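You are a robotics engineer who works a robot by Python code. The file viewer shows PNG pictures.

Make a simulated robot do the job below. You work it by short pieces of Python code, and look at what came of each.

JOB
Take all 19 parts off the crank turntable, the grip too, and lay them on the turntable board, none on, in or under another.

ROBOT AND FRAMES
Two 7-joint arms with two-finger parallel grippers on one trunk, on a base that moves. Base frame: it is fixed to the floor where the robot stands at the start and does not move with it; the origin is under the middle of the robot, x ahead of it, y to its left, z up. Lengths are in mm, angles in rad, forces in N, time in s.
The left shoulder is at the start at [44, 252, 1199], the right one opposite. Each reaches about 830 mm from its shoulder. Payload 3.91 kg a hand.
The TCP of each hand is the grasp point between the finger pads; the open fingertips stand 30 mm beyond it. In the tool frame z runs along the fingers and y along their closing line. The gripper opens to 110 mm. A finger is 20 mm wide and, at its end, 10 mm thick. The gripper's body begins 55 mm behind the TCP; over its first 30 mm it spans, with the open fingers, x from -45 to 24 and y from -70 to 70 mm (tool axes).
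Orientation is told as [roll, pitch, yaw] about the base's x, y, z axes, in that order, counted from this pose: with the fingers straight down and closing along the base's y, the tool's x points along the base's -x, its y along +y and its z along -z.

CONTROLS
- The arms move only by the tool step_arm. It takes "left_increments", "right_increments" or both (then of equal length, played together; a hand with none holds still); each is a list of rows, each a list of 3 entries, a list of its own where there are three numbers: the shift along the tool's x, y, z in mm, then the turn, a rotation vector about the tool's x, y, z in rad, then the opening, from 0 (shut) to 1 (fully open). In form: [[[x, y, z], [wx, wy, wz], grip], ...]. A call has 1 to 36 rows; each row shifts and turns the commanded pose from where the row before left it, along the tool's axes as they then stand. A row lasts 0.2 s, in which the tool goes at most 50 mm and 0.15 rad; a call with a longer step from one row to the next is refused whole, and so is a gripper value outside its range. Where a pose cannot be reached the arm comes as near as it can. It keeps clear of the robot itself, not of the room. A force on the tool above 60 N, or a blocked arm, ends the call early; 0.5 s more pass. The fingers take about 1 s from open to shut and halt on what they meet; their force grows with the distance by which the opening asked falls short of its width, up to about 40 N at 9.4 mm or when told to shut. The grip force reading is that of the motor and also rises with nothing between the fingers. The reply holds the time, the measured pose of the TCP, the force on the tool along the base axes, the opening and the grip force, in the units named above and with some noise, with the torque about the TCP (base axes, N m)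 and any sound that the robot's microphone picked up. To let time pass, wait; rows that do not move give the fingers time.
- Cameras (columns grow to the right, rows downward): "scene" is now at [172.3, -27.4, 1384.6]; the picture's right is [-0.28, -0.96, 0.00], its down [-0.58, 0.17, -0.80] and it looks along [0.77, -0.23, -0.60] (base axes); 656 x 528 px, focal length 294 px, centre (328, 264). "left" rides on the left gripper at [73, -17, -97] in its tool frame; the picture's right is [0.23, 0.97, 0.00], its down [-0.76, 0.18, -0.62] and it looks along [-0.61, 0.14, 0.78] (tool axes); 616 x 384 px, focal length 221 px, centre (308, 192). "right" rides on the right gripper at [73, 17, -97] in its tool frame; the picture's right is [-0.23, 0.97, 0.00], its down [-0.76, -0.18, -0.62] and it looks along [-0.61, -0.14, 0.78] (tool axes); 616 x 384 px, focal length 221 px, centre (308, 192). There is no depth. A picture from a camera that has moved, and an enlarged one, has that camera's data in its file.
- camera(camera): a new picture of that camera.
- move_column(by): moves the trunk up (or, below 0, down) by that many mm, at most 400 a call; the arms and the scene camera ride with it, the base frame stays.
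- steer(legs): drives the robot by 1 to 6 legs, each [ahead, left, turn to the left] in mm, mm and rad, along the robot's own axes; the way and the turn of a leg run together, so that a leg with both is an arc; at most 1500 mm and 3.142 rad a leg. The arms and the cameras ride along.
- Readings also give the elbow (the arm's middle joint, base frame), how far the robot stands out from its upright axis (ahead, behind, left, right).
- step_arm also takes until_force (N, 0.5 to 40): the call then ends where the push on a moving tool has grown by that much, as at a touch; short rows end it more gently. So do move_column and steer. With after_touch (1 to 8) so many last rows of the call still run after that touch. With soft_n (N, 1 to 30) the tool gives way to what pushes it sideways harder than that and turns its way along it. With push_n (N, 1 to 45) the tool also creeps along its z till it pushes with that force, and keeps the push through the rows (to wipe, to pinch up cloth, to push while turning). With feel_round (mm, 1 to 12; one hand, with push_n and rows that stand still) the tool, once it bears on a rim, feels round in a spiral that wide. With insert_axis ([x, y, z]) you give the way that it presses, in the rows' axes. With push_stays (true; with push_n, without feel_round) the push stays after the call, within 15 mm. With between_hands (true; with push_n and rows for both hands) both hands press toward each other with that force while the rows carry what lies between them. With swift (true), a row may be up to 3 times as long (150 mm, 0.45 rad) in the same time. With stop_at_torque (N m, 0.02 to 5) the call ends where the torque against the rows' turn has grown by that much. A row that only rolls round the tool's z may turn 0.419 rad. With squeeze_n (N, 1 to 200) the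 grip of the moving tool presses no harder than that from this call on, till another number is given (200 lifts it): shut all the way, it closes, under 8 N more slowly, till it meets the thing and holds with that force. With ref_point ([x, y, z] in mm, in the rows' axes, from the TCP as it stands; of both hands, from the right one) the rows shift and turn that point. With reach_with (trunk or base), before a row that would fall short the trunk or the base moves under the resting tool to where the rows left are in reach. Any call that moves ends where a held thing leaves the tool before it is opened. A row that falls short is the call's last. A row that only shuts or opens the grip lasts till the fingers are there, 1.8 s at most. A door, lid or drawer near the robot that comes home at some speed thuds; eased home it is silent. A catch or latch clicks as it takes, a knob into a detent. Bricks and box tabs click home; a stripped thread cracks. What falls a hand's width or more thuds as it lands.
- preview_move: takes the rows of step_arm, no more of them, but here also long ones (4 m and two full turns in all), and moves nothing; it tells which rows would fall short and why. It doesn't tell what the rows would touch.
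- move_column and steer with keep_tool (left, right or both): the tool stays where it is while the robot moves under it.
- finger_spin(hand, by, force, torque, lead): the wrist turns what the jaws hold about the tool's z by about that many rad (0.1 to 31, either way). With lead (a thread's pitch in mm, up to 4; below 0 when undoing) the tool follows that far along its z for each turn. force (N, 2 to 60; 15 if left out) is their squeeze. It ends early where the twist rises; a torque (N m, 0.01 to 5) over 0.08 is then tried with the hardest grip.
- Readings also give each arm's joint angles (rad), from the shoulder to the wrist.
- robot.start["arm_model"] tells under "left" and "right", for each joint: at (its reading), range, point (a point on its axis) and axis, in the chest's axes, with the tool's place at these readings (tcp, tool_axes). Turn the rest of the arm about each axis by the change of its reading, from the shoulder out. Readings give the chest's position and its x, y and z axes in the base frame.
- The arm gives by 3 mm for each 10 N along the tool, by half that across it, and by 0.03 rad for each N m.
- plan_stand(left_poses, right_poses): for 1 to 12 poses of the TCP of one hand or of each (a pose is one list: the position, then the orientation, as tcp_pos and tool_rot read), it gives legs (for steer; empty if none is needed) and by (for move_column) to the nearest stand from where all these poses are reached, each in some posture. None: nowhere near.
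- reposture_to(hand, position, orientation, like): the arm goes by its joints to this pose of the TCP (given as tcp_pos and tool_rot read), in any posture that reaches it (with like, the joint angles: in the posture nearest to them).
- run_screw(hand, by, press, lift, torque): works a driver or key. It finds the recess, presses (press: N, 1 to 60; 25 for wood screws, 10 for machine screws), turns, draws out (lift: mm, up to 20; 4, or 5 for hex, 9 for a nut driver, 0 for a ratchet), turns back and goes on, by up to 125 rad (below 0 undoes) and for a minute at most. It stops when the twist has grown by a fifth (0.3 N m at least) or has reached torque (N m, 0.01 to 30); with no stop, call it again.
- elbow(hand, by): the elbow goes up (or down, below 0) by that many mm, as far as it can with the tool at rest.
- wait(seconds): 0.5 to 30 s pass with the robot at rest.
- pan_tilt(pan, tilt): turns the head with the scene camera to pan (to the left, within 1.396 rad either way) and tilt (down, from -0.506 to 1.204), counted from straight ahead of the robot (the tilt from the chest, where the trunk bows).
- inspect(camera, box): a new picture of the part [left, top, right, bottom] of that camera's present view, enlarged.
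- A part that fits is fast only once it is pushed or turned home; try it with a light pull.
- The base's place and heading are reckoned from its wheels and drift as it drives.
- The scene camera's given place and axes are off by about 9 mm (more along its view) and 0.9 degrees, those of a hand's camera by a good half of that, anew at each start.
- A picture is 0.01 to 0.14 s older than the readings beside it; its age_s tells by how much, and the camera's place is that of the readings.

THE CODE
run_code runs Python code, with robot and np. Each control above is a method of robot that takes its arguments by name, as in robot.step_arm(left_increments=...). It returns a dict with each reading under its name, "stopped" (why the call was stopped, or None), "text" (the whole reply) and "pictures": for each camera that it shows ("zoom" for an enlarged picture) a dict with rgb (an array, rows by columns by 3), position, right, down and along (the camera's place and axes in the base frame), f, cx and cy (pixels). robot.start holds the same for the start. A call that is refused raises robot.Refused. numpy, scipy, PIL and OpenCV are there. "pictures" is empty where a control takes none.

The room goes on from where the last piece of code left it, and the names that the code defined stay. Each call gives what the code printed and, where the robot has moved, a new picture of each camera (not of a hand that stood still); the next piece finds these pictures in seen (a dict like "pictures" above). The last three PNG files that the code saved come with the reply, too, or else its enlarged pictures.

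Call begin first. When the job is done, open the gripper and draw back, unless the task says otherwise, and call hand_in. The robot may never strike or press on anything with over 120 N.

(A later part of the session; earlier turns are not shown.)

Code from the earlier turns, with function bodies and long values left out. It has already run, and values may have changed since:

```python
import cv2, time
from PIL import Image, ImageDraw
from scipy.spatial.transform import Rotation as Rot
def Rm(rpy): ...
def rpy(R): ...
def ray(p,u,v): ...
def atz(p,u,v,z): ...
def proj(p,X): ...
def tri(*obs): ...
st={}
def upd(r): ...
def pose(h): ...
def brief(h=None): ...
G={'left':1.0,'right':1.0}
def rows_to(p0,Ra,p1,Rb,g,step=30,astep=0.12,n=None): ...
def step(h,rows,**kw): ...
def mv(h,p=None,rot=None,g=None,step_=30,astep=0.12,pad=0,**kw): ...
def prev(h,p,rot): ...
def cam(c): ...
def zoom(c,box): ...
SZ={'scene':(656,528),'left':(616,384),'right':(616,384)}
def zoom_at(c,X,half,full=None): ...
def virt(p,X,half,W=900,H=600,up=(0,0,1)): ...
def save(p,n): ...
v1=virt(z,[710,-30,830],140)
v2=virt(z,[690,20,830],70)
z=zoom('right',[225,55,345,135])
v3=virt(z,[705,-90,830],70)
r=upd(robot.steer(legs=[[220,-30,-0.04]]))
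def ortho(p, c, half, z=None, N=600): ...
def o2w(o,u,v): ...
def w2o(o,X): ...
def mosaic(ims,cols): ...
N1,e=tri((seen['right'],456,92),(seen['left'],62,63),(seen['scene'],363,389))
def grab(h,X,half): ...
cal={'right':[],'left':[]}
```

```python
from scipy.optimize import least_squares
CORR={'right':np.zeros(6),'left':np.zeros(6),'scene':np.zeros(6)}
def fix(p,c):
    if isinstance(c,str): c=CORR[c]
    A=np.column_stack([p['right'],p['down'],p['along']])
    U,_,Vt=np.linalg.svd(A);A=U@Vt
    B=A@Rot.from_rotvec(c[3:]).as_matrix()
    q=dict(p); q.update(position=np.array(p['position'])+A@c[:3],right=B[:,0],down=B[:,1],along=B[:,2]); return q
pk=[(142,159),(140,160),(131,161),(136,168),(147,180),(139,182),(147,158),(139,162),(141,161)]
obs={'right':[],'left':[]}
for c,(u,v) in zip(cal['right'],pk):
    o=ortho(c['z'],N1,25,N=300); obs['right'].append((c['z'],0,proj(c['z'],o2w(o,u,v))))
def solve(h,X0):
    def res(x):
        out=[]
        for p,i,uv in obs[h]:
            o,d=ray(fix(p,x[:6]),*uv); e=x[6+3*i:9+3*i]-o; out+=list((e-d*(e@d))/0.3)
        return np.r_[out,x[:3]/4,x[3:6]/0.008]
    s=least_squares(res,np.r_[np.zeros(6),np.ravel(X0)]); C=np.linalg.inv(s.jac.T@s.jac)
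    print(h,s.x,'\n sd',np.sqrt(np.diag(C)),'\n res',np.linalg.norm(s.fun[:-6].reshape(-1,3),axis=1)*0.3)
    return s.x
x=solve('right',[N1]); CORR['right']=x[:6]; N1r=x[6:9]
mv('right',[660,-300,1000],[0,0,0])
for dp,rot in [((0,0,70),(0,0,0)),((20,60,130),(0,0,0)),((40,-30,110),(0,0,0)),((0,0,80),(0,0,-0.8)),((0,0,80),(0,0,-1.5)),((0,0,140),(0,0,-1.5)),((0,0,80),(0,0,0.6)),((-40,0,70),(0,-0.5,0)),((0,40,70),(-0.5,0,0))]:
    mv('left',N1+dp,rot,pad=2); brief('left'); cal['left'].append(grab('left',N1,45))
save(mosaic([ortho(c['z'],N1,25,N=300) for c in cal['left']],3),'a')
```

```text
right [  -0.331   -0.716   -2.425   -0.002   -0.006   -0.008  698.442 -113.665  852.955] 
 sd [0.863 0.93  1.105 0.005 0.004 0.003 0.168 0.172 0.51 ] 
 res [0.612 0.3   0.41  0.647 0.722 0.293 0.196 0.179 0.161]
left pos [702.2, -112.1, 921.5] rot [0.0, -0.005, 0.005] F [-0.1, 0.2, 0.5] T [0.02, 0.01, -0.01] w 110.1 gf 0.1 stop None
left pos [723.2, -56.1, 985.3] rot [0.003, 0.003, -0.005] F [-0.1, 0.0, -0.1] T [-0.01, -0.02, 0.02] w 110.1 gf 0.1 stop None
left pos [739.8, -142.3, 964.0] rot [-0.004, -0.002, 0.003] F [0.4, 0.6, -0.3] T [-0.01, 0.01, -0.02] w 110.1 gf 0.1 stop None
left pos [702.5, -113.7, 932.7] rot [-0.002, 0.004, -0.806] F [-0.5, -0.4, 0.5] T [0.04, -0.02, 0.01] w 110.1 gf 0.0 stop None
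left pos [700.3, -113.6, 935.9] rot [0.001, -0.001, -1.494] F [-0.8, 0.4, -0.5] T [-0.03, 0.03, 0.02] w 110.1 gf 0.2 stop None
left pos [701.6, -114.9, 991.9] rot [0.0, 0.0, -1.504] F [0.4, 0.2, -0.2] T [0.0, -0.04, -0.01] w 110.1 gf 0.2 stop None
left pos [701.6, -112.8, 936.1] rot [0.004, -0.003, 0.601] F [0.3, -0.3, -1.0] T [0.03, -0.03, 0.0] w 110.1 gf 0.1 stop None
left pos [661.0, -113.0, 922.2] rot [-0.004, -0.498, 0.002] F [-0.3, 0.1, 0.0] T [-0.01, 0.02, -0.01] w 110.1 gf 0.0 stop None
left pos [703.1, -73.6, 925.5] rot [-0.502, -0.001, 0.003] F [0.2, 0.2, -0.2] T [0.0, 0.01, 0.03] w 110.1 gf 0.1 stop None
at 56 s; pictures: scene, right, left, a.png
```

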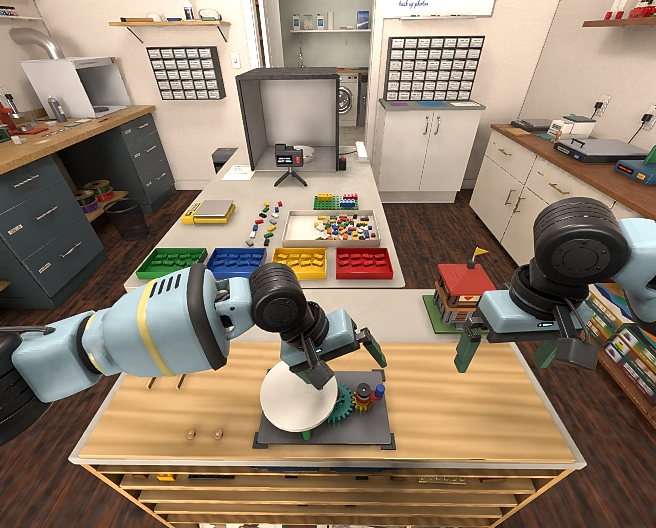

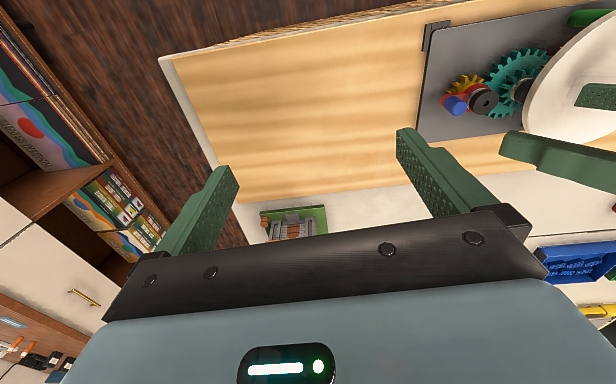

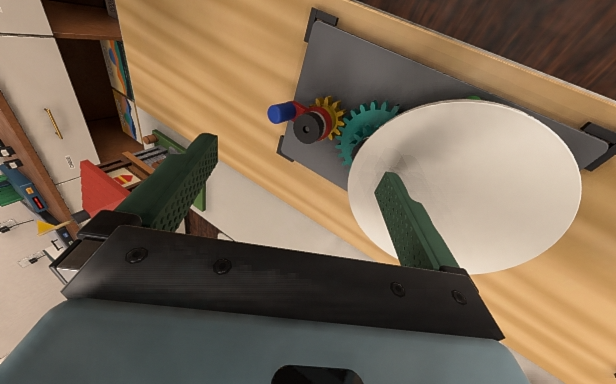

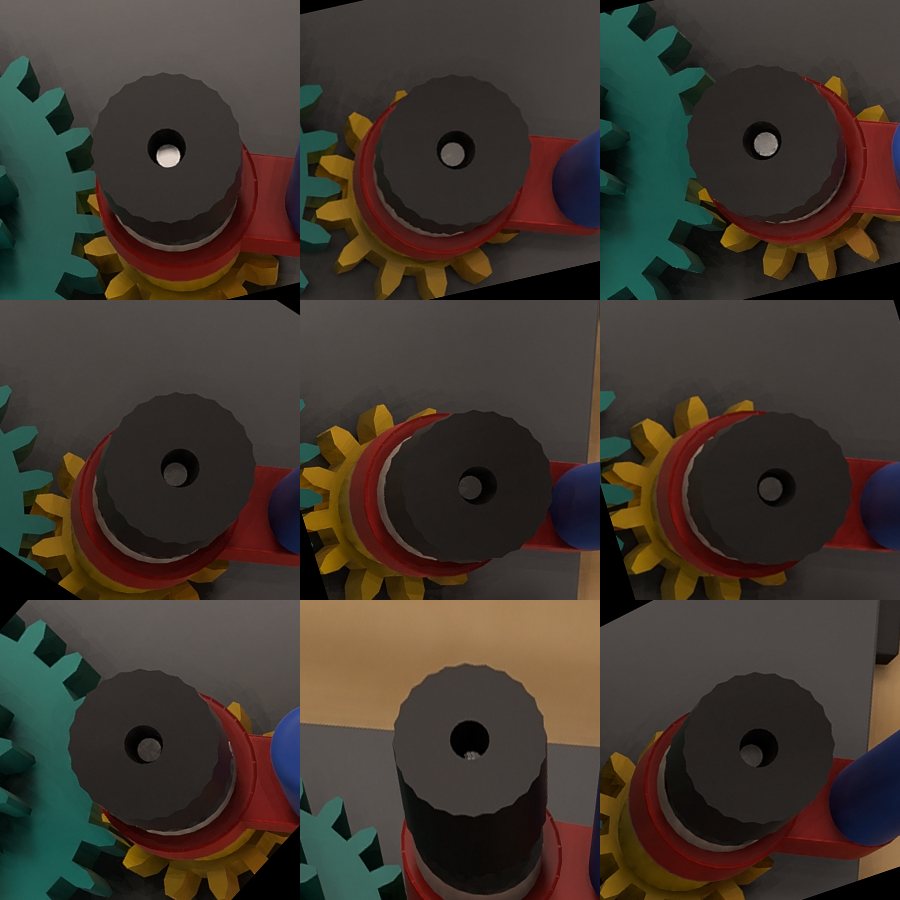

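```python
pk=[(167,148),(156,150),(162,140),(180,168),(177,186),(176,187),(143,144),(169,139),(158,148)]
for c,(u,v) in zip(cal['left'],pk):
    o=ortho(c['z'],N1,25,N=300); obs['left'].append((c['z'],0,proj(c['z'],o2w(o,u,v))))
x=solve('left',[N1]); CORR['left']=x[:6]; N1l=x[6:9]
mv('left',[703,-60,980],[0,0,0])
mv('left',[760,230,980],[0,0,0],pad=2)
def look(h,X,half):
    full=fix(cam(h),h); return fix(zoom_at(h,X,half,full),h)
def grid(o,stepmm=10,col=(0,255,255)):
    im=Image.fromarray(o['rgb'].copy());d=ImageDraw.Draw(im)
    c,hf=o['c'],o['half']
    for x in np.arange(np.ceil((c[0]-hf)/stepmm)*stepmm,c[0]+hf,stepmm):
        v=w2o(o,[x,0])[1]; d.line([(0,v),(8,v)],fill=col); d.text((10,v-5),f'{x:.0f}',fill=col)
    for y in np.arange(np.ceil((c[1]-hf)/stepmm)*stepmm,c[1]+hf,stepmm):
        u=w2o(o,[0,y])[0]; d.line([(u,0),(u,8)],fill=col); d.text((u-8,10),f'{y:.0f}',fill=col)
    return np.array(im)
LA=look('left',[740,250,790],150)
save(grid(ortho(LA,[740,250,790],150,N=900),20),'a')
save(grid(ortho(fix(cal['left'][1]['full'],'left'),[705,-30,853],140,N=840),20),'b')
```

```text
left [   3.776   -3.733   -4.264   -0.002    0.003   -0.014  697.491 -113.552  851.749] 
 sd [0.927 0.954 1.239 0.005 0.005 0.003 0.173 0.177 0.514] 
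 res [0.3   0.087 0.254 0.144 0.374 0.305 0.623 0.95  0.549]
at 60 s; pictures: scene, left, a.png, b.png
```

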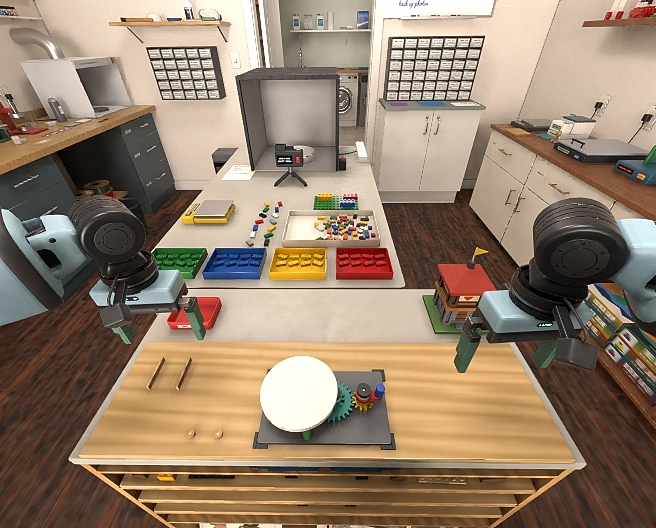

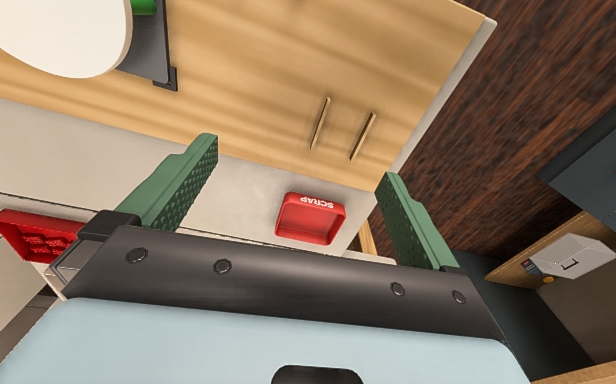

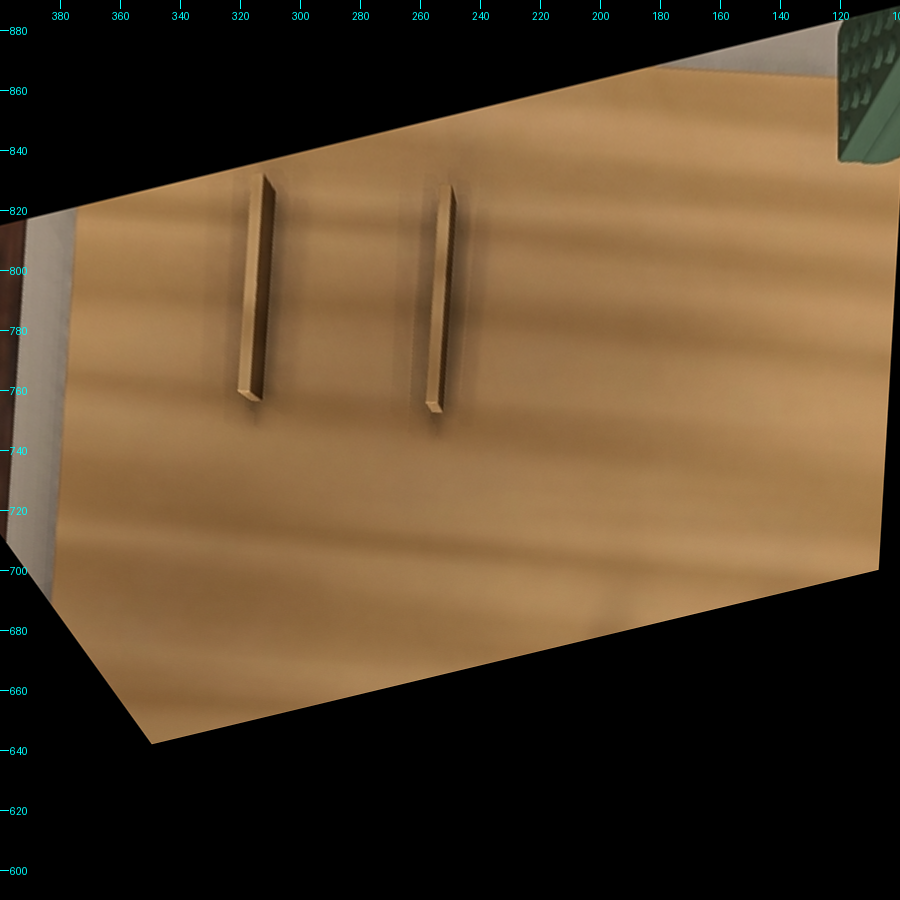

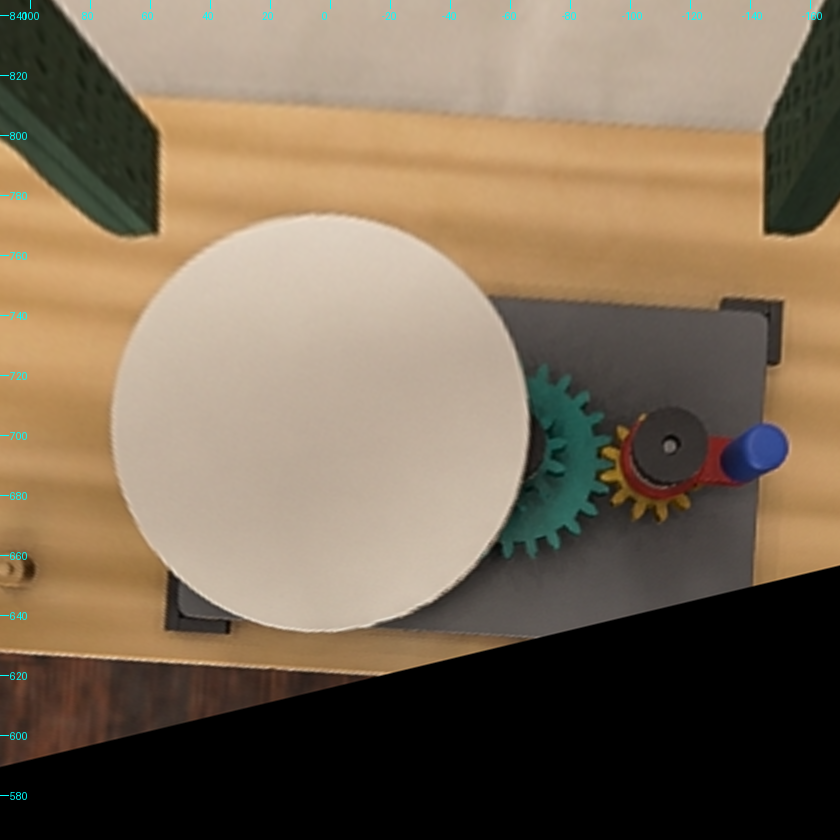

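```python
def grip(h,g,**kw):
    G[h]=g; return step(h,[[[0,0,0],[0,0,0],float(g)]],**kw)
def settle(h,p,rot,tol=0.5,n=2):
    for i in range(n):
        if np.linalg.norm(pose(h)[0]-p)<tol: break
        mv(h,p,rot,pad=1)
def down(h,d,f=3,rowmm=2,**kw):
    p,R=pose(h); rows=rows_to(p,R,p+[0,0,-d],R,G[h],rowmm)
    return step(h,rows,until_force=f,**kw)
for h,xy in [('right',(720,-260)),('left',(720,200))]:
    mv(h,[*xy,845],[0,0,0],g=0.2,pad=2); brief(h)
    down(h,40,2.5,1.5); brief(h)
    mv(h,[*xy,900],[0,0,0])
```

```text
right pos [721.2, -261.0, 844.1] rot [-0.001, 0.004, 0.005] F [0.2, -0.1, 1.1] T [0.02, -0.03, 0.02] w 22.4 gf 0.1 stop None
  !! ["right joints allow a turn about the tool's z of: [2.094, -3.84]", 'stops so far: 2', "stopped in row 17 (right hand): the force on the tool changed by as much as was asked; the commanded pose now lies on the row's line, as far along as the tool got"]
right pos [720.4, -259.6, 823.1] rot [-0.001, 0.003, 0.005] F [0.6, 0.0, 0.2] T [0.02, 0.02, -0.01] w 22.4 gf 0.2 stop stopped in row 17 (right hand): the force on the tool changed by as much as was asked; the commanded pose now lies on the row's line, as far along as the tool got
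left pos [717.1, 199.4, 843.4] rot [0.002, 0.004, -0.005] F [0.0, 0.3, -0.2] T [0.0, -0.01, -0.04] w 21.9 gf 0.0 stop None
  !! ["left joints allow a turn about the tool's z of: [4.014, -2.094]", 'stops so far: 2', "stopped in row 17 (left hand): the force on the tool changed by as much as was asked; the commanded pose now lies on the row's line, as far along as the tool got"]
left pos [719.0, 200.5, 822.0] rot [0.002, 0.002, -0.005] F [0.8, -0.1, 0.9] T [0.0, 0.0, 0.0] w 21.9 gf 0.1 stop stopped in row 17 (left hand): the force on the tool changed by as much as was asked; the commanded pose now lies on the row's line, as far along as the tool got
at 73 s; pictures: scene, right, left
```

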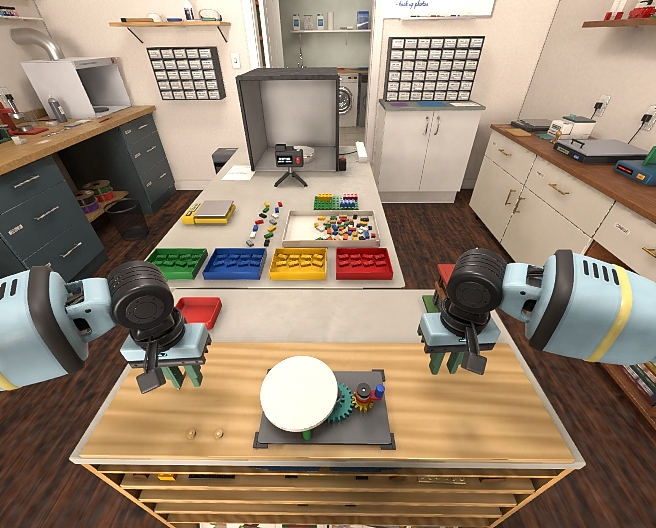

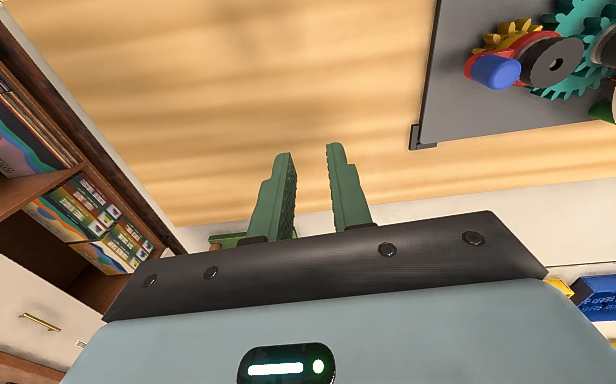

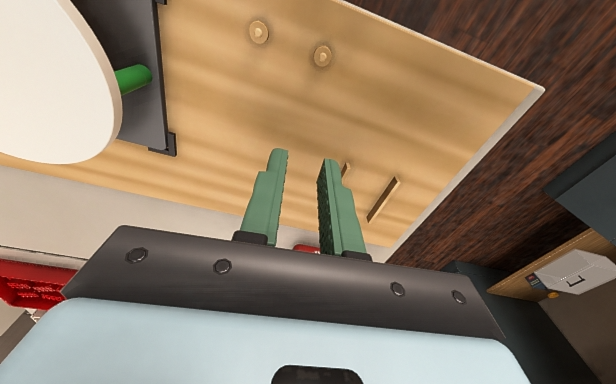

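```python
ZB=792.0
mv('left',[740,215,890],[0,-0.3,0],g=1,pad=3)
LB=look('left',[790,285,797],80); vb=virt(LB,[790,285,797],70); save(vb,'a')
mv('right',[698,-150,915],[0,0,1.51],g=0.5,pad=3); brief('right')
RA=look('right',[697,-135,845],50)
save(grid(ortho(RA,[697,-135,858],40,N=800),5),'b')
save(virt(RA,[697,-135,845],50),'c')
```

```text
right pos [698.8, -150.8, 916.2] rot [-0.002, 0.0, 1.508] F [-0.3, 0.7, 1.1] T [0.02, 0.02, -0.02] w 55.4 gf 0.0 stop None
at 77 s; pictures: scene, right, left, a.png, b.png, c.png
```

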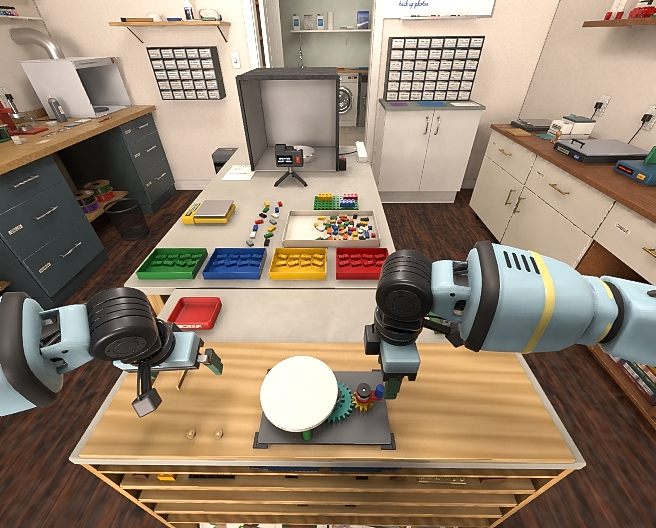

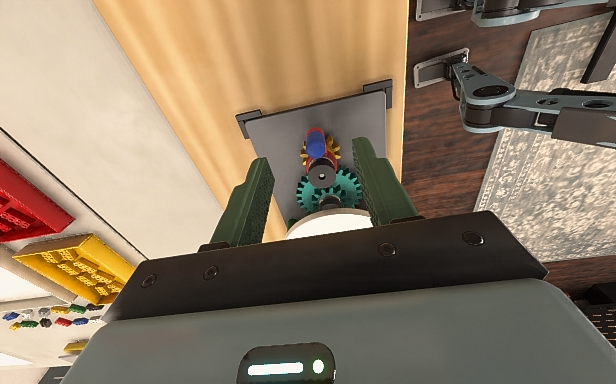

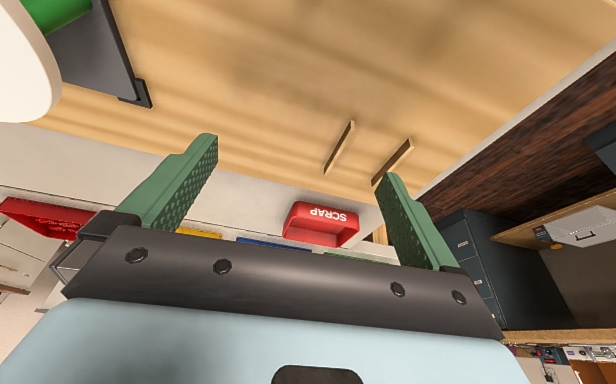

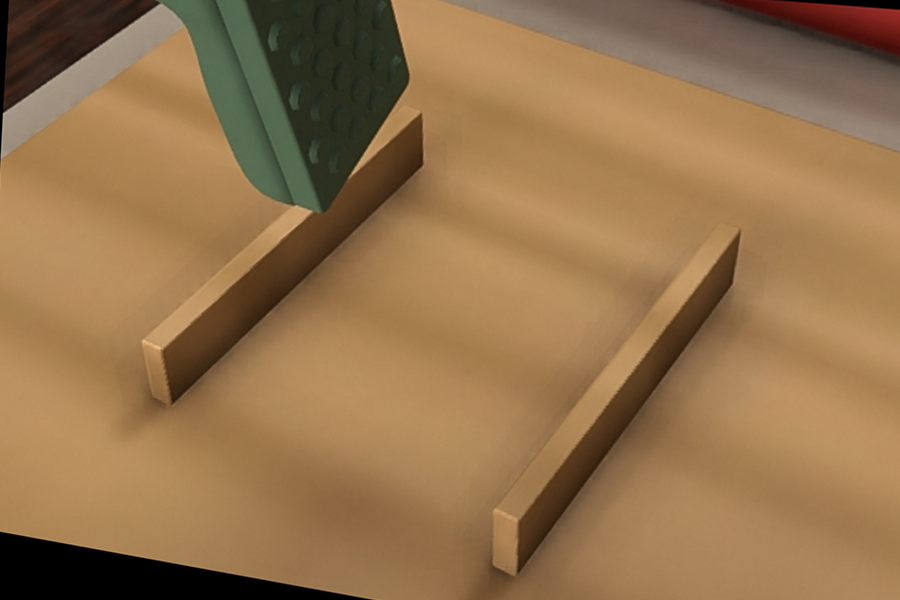

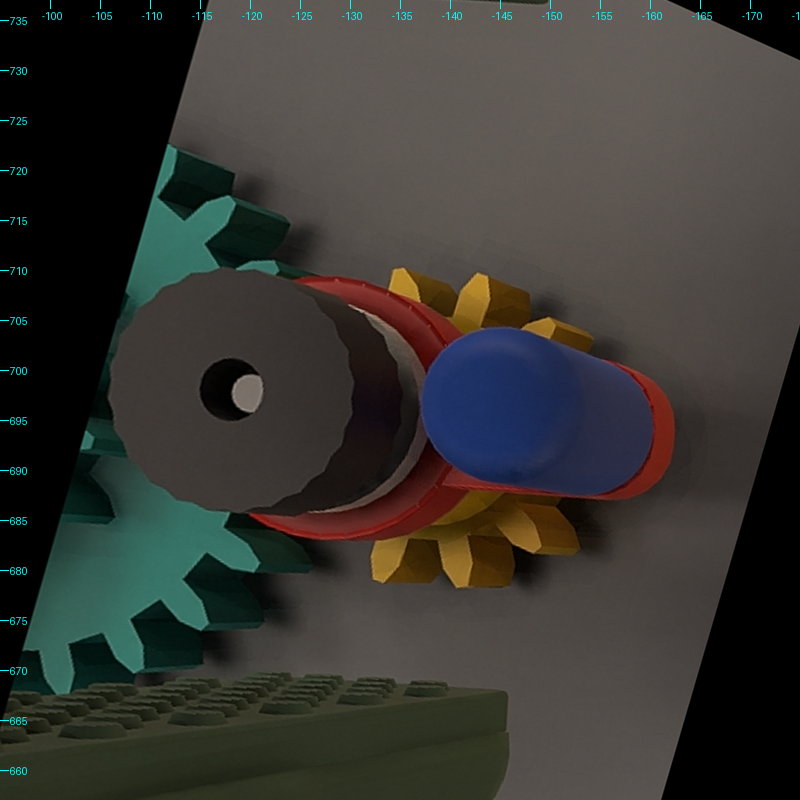

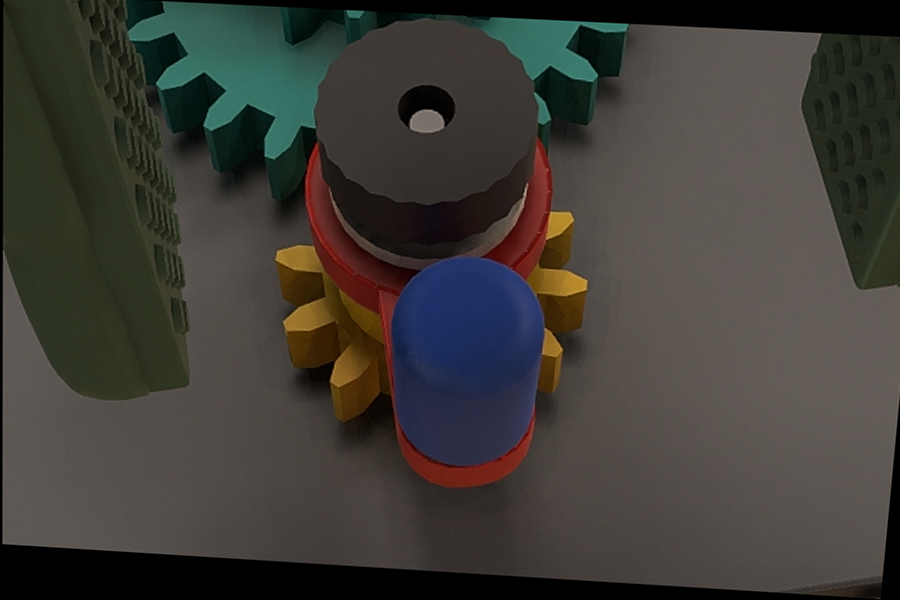

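```python
b=atz(vb,517,575,ZB); print(b, 'rail top',tri((vb,517,517),(dict(position=b+[0,0,100],along=np.array([0,0,-1.]),right=np.array([0,1.,0]),down=np.array([1.,0,0]),f=1,cx=0,cy=0),0,0)))
print(atz(vb,171,404,ZB),atz(vb,423,165,ZB),atz(vb,732,284,ZB))
mv('left',[700,250,960],[0,0,0])
def goto(h,p,rot,g=None,tol=0.5,n=3,**kw):
    p=np.array(p,float); r=mv(h,p,rot,g,pad=1,**kw)
    for i in range(n):
        if st['stopped'] or np.linalg.norm(pose(h)[0]-p)<tol: break
        r=mv(h,p,rot,pad=1)
    return r
goto('right',[696.3,-144,895],[0,0,1.51],g=0.3); brief('right')
down('right',26,4,3); brief('right')
```

```text
[751.223 253.649 792.   ] rail top (array([751.148, 253.813, 804.17 ]), array([0.179, 0.179]))
[754.714 313.262 792.   ] [823.415 308.627 792.   ] [819.967 249.247 792.   ]
right pos [695.3, -144.0, 894.1] rot [0.004, -0.004, 1.512] F [-0.3, -0.8, -0.4] T [0.0, -0.02, 0.01] w 33.3 gf 0.1 stop None
right pos [694.3, -143.4, 869.5] rot [0.002, -0.003, 1.513] F [-0.1, -0.4, 0.6] T [0.0, -0.02, 0.01] w 33.3 gf 0.1 stop None
at 83 s; pictures: scene, right, left
```

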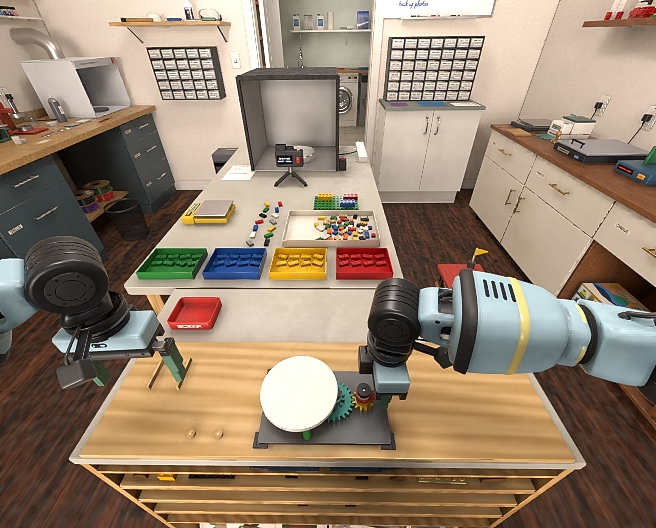

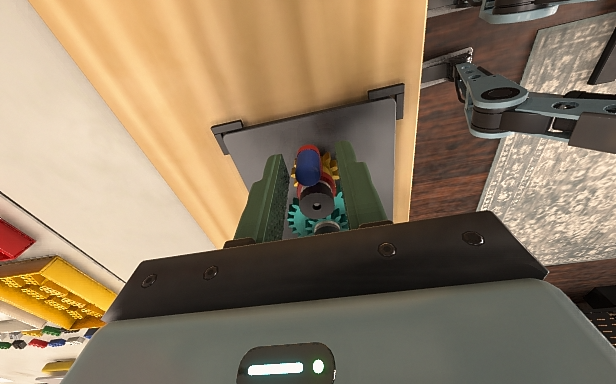

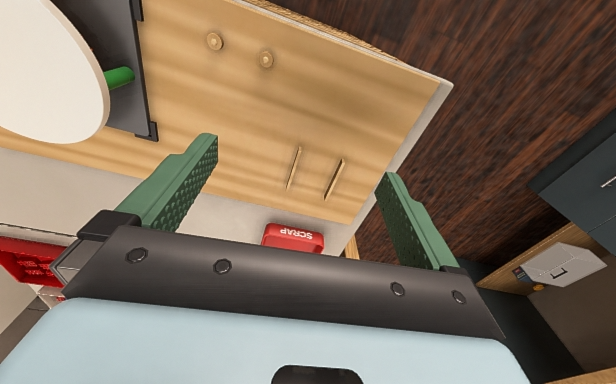

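```python
goto('right',[696.3,-144,868],[0,0,1.51],tol=0.4); brief('right')
r=grip('right',0,squeeze_n=15); brief('right')
def up(h,d,f=8,rowmm=2,**kw):
    p,R=pose(h); rows=rows_to(p,R,p+[0,0,d],R,G[h],rowmm)
    return step(h,rows,until_force=f,**kw)
r=up('right',24,8); brief('right')
def views(h,X,half=45,n='a'):
    a=virt(look(h,X,half*1.3),X,half,W=600,H=600); b=virt(look('scene',X,half*1.3),X,half,W=600,H=600); save(mosaic([a,b],2),n); return a,b
_=views('right',pose('right')[0]-[0,0,35])
```

```text
right pos [696.2, -146.5, 869.0] rot [-0.006, 0.005, 1.511] F [-0.3, -0.9, -0.6] T [-0.02, 0.01, 0.01] w 33.3 gf 0.1 stop None
right pos [696.2, -146.2, 869.4] rot [-0.003, 0.005, 1.512] F [0.5, 0.0, 0.6] T [-0.01, 0.0, 0.02] w 15.6 gf 12.3 stop None
right pos [696.9, -144.7, 891.7] rot [-0.003, 0.005, 1.512] F [0.2, 1.5, -4.0] T [-0.02, 0.03, 0.04] w 15.6 gf 12.2 stop None
at 90 s; pictures: scene, right, a.png
```

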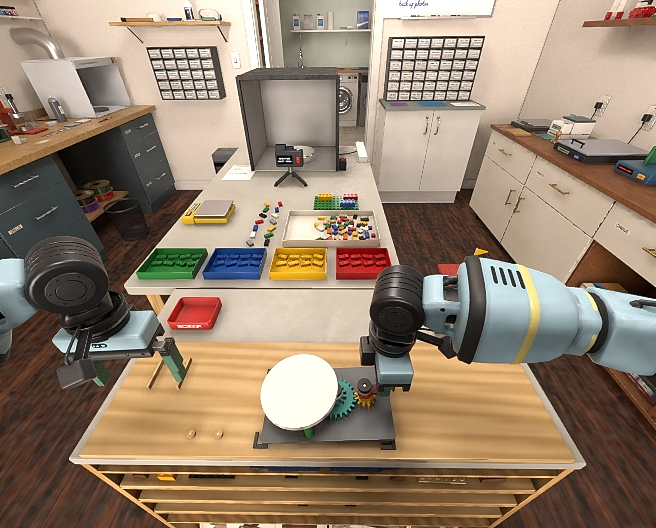

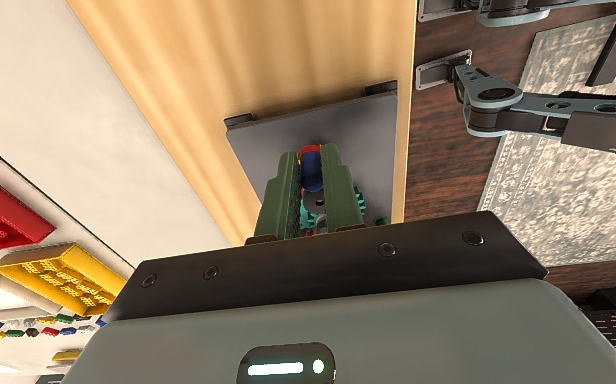

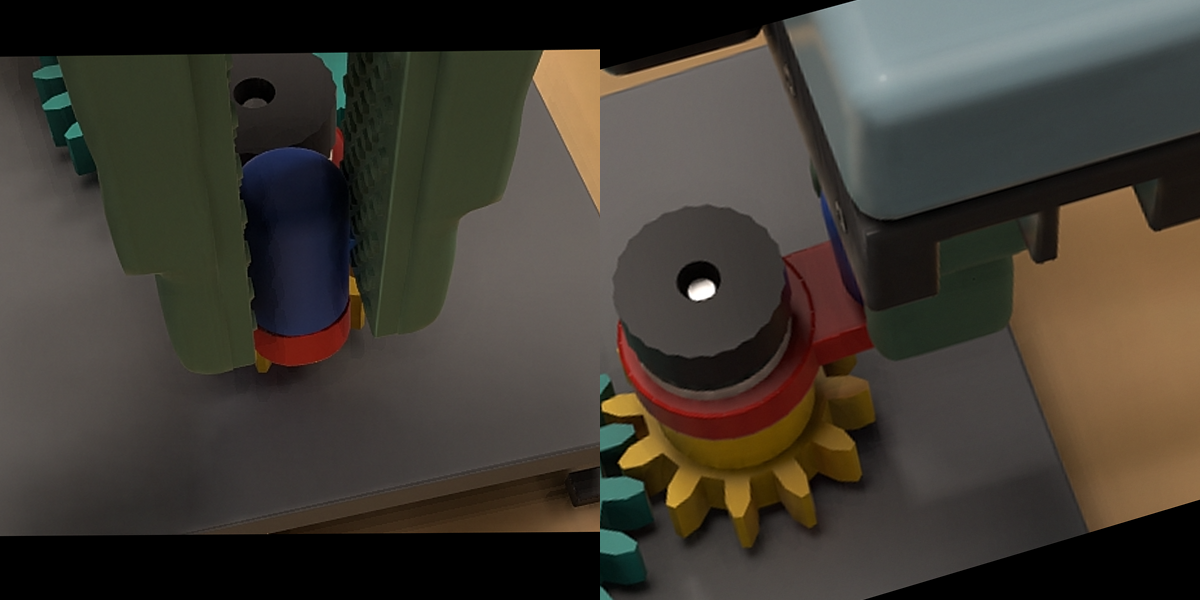

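```python
save(zoom('scene',[240,340,420,470]),'a')
p,R=pose('right')
for k in range(4):
    r=step('right',rows_to(p,R,p+[0,0,-6],R,0,1.5)+[[[0,0,0],[0,0,0],0]]*2); brief('right')
    if st['right_contact_force'][2]>3: break
save(zoom('scene',[240,340,420,470]),'b')
save(zoom('right',[200,60,420,200]),'c')
```

```text
right pos [696.1, -146.4, 886.7] rot [-0.002, 0.002, 1.514] F [0.2, -0.9, -4.0] T [0.0, 0.01, 0.0] w 15.6 gf 12.3 stop None
right pos [697.4, -146.5, 881.2] rot [-0.002, 0.0, 1.514] F [-0.3, -0.3, -3.2] T [-0.02, -0.02, -0.01] w 15.6 gf 11.4 stop None
right pos [697.3, -147.3, 876.3] rot [-0.002, 0.001, 1.512] F [-0.8, -3.9, 2.1] T [-0.02, 0.01, 0.02] w 15.6 gf 12.1 stop None
right pos [696.3, -146.6, 872.5] rot [-0.005, 0.005, 1.511] F [-0.6, -5.8, 7.2] T [-0.09, -0.01, 0.02] w 15.6 gf 12.3 stop None
at 95 s; pictures: scene, right, a.png, b.png, c.png
```

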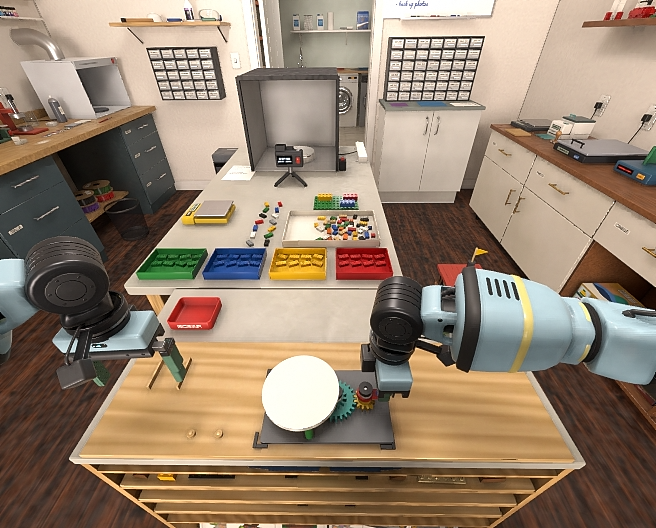

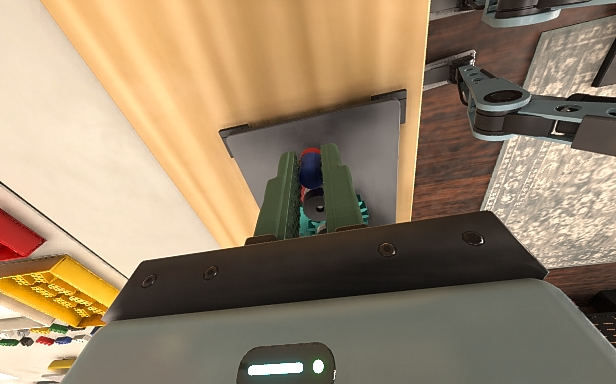

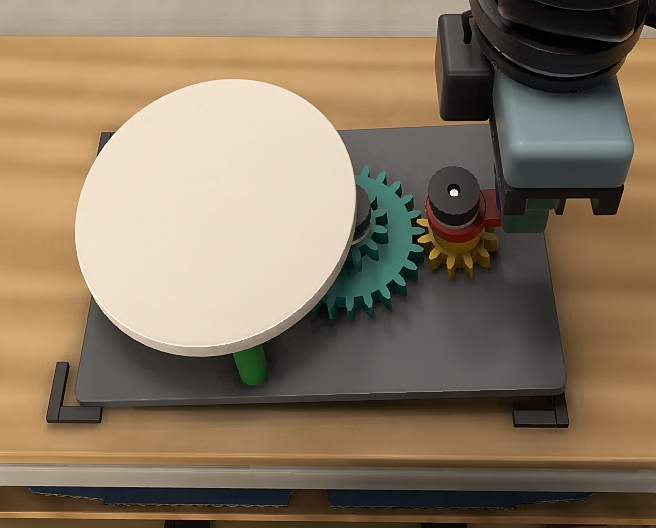

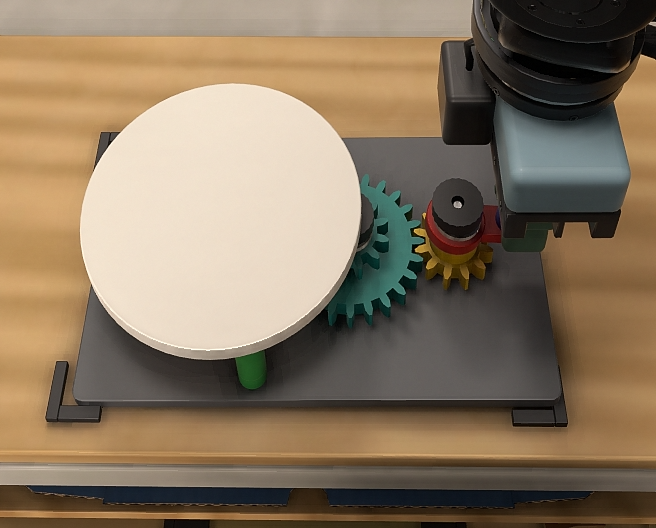

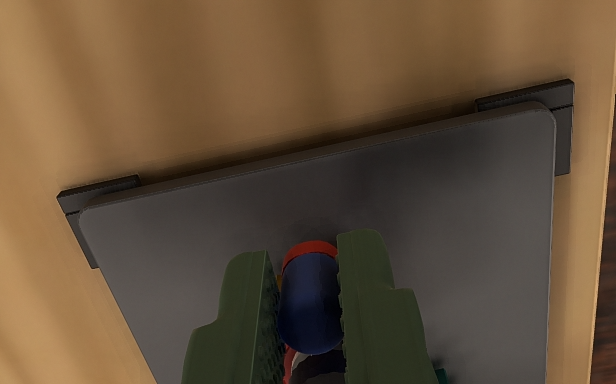

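```python
p,R=pose('right')
r=step('right',rows_to(p,R,p+[0,0,5],R,0,1.5)+[[[0,0,0],[0,0,0],0]]*3); brief('right')
mv('left',[740,170,930],[0,0,0],pad=2)
LC=look('left',[710,80,795],120)
save(grid(ortho(LC,[710,80,798],100,N=900),10),'a')
RC=look('right',[700,-150,798],130)
save(grid(ortho(RC,[700,-150,798],100,N=900),10),'b')
save(grid(ortho(fix(cal['right'][5]['full'],'right'),[700,-150,798],100,N=900),10),'c')
```

```text
right pos [695.8, -147.1, 874.3] rot [-0.001, 0.003, 1.512] F [-0.9, -1.9, -1.9] T [-0.12, -0.01, 0.01] w 15.6 gf 11.7 stop None
at 98 s; pictures: scene, left, a.png, b.png, c.png
```

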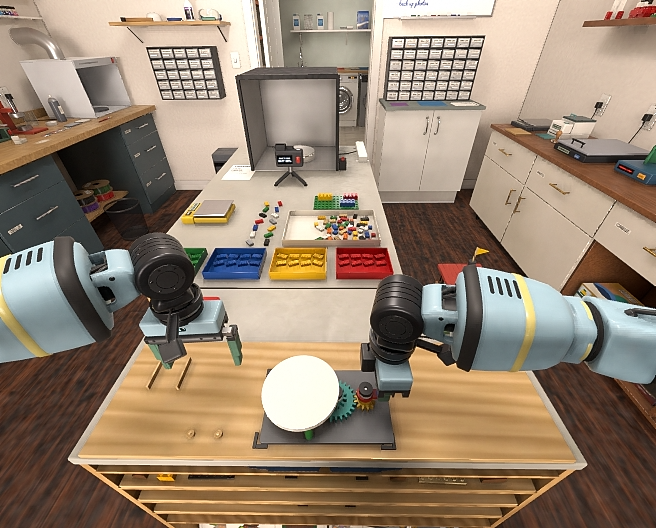

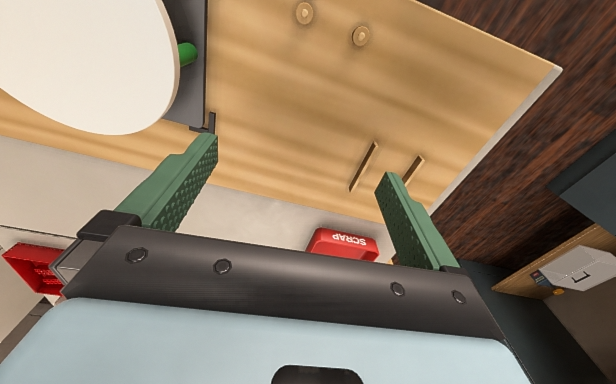

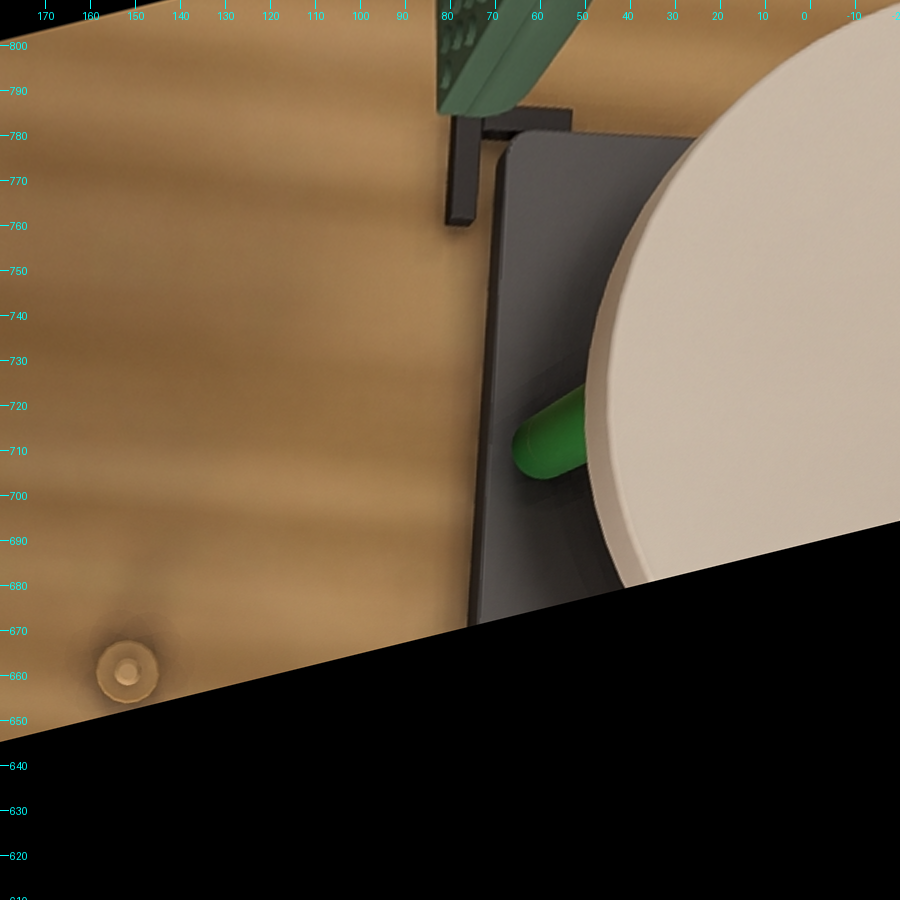

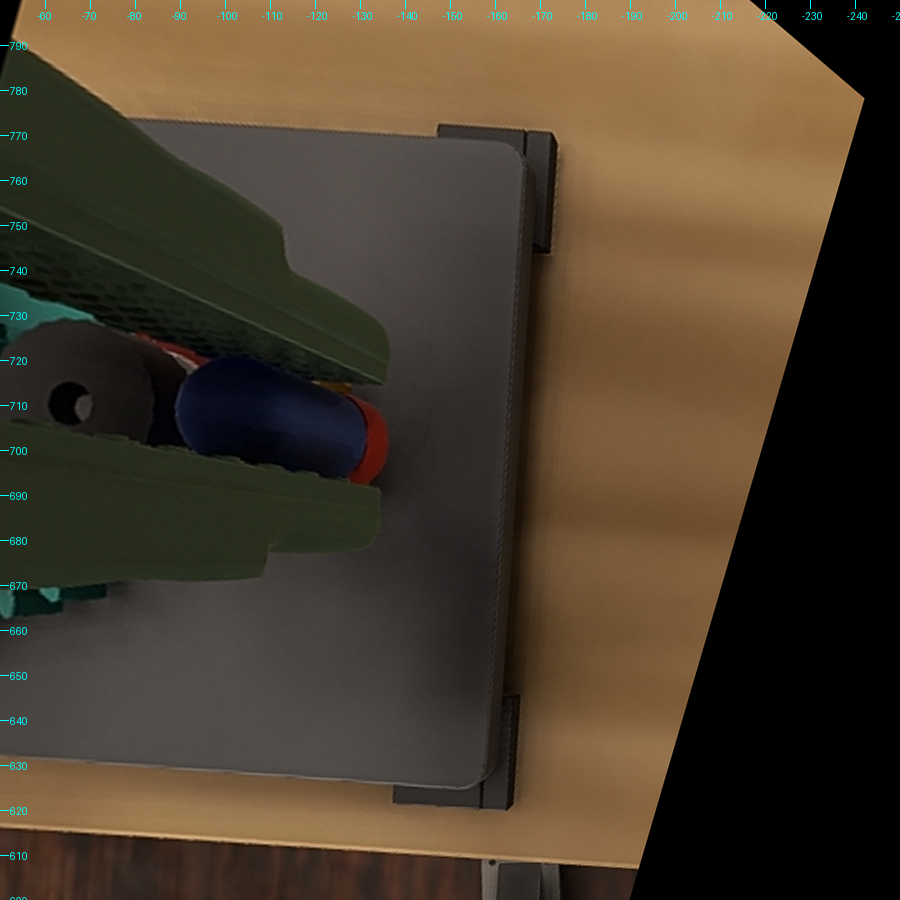

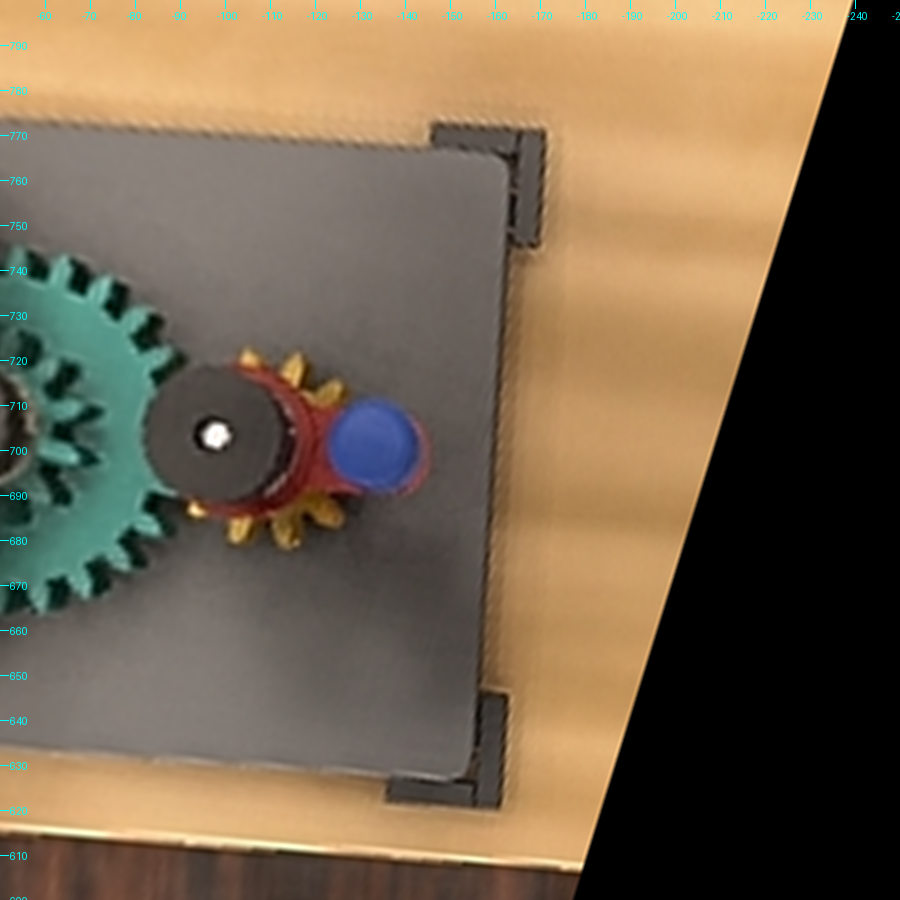

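```python
def rel(h,d,rowmm=1.5,pad=2,**kw):
    p,R=pose(h); return step(h,rows_to(p,R,p+np.array(d,float),R,G[h],rowmm)+[[[0,0,0],[0,0,0],G[h]]]*pad,**kw)
rel('right',[0,0,1]); brief('right')
for k in range(4):
    rel('right',[0.12,2,0],1); brief('right')
    if st['right_contact_force'][1]<-6: break
RC=look('right',[700,-150,798],130)
save(grid(ortho(RC,[700,-150,798],100,N=900),10),'b')
LC=look('left',[760,70,795],50)
save(grid(ortho(LC,[760,70,798],40,N=600),10),'a')
```

```text
right pos [696.7, -146.5, 875.3] rot [-0.002, 0.003, 1.514] F [-0.4, -1.4, -0.4] T [-0.12, 0.01, -0.01] w 15.6 gf 12.2 stop None
right pos [696.3, -145.3, 876.4] rot [-0.002, 0.003, 1.514] F [0.0, -1.7, 0.5] T [-0.09, -0.02, 0.05] w 15.6 gf 11.7 stop None
right pos [695.6, -142.8, 874.9] rot [-0.002, 0.003, 1.514] F [0.4, -2.5, 2.4] T [-0.06, 0.02, -0.02] w 15.6 gf 12.2 stop None
right pos [696.3, -140.4, 875.0] rot [0.0, 0.003, 1.514] F [-0.7, -2.3, -1.6] T [-0.08, 0.02, -0.01] w 15.6 gf 12.2 stop None
right pos [696.3, -140.0, 875.1] rot [-0.001, 0.005, 1.51] F [0.1, -4.2, -0.7] T [-0.15, 0.01, -0.01] w 15.6 gf 12.7 stop None
at 103 s; pictures: scene, right, b.png, a.png
```

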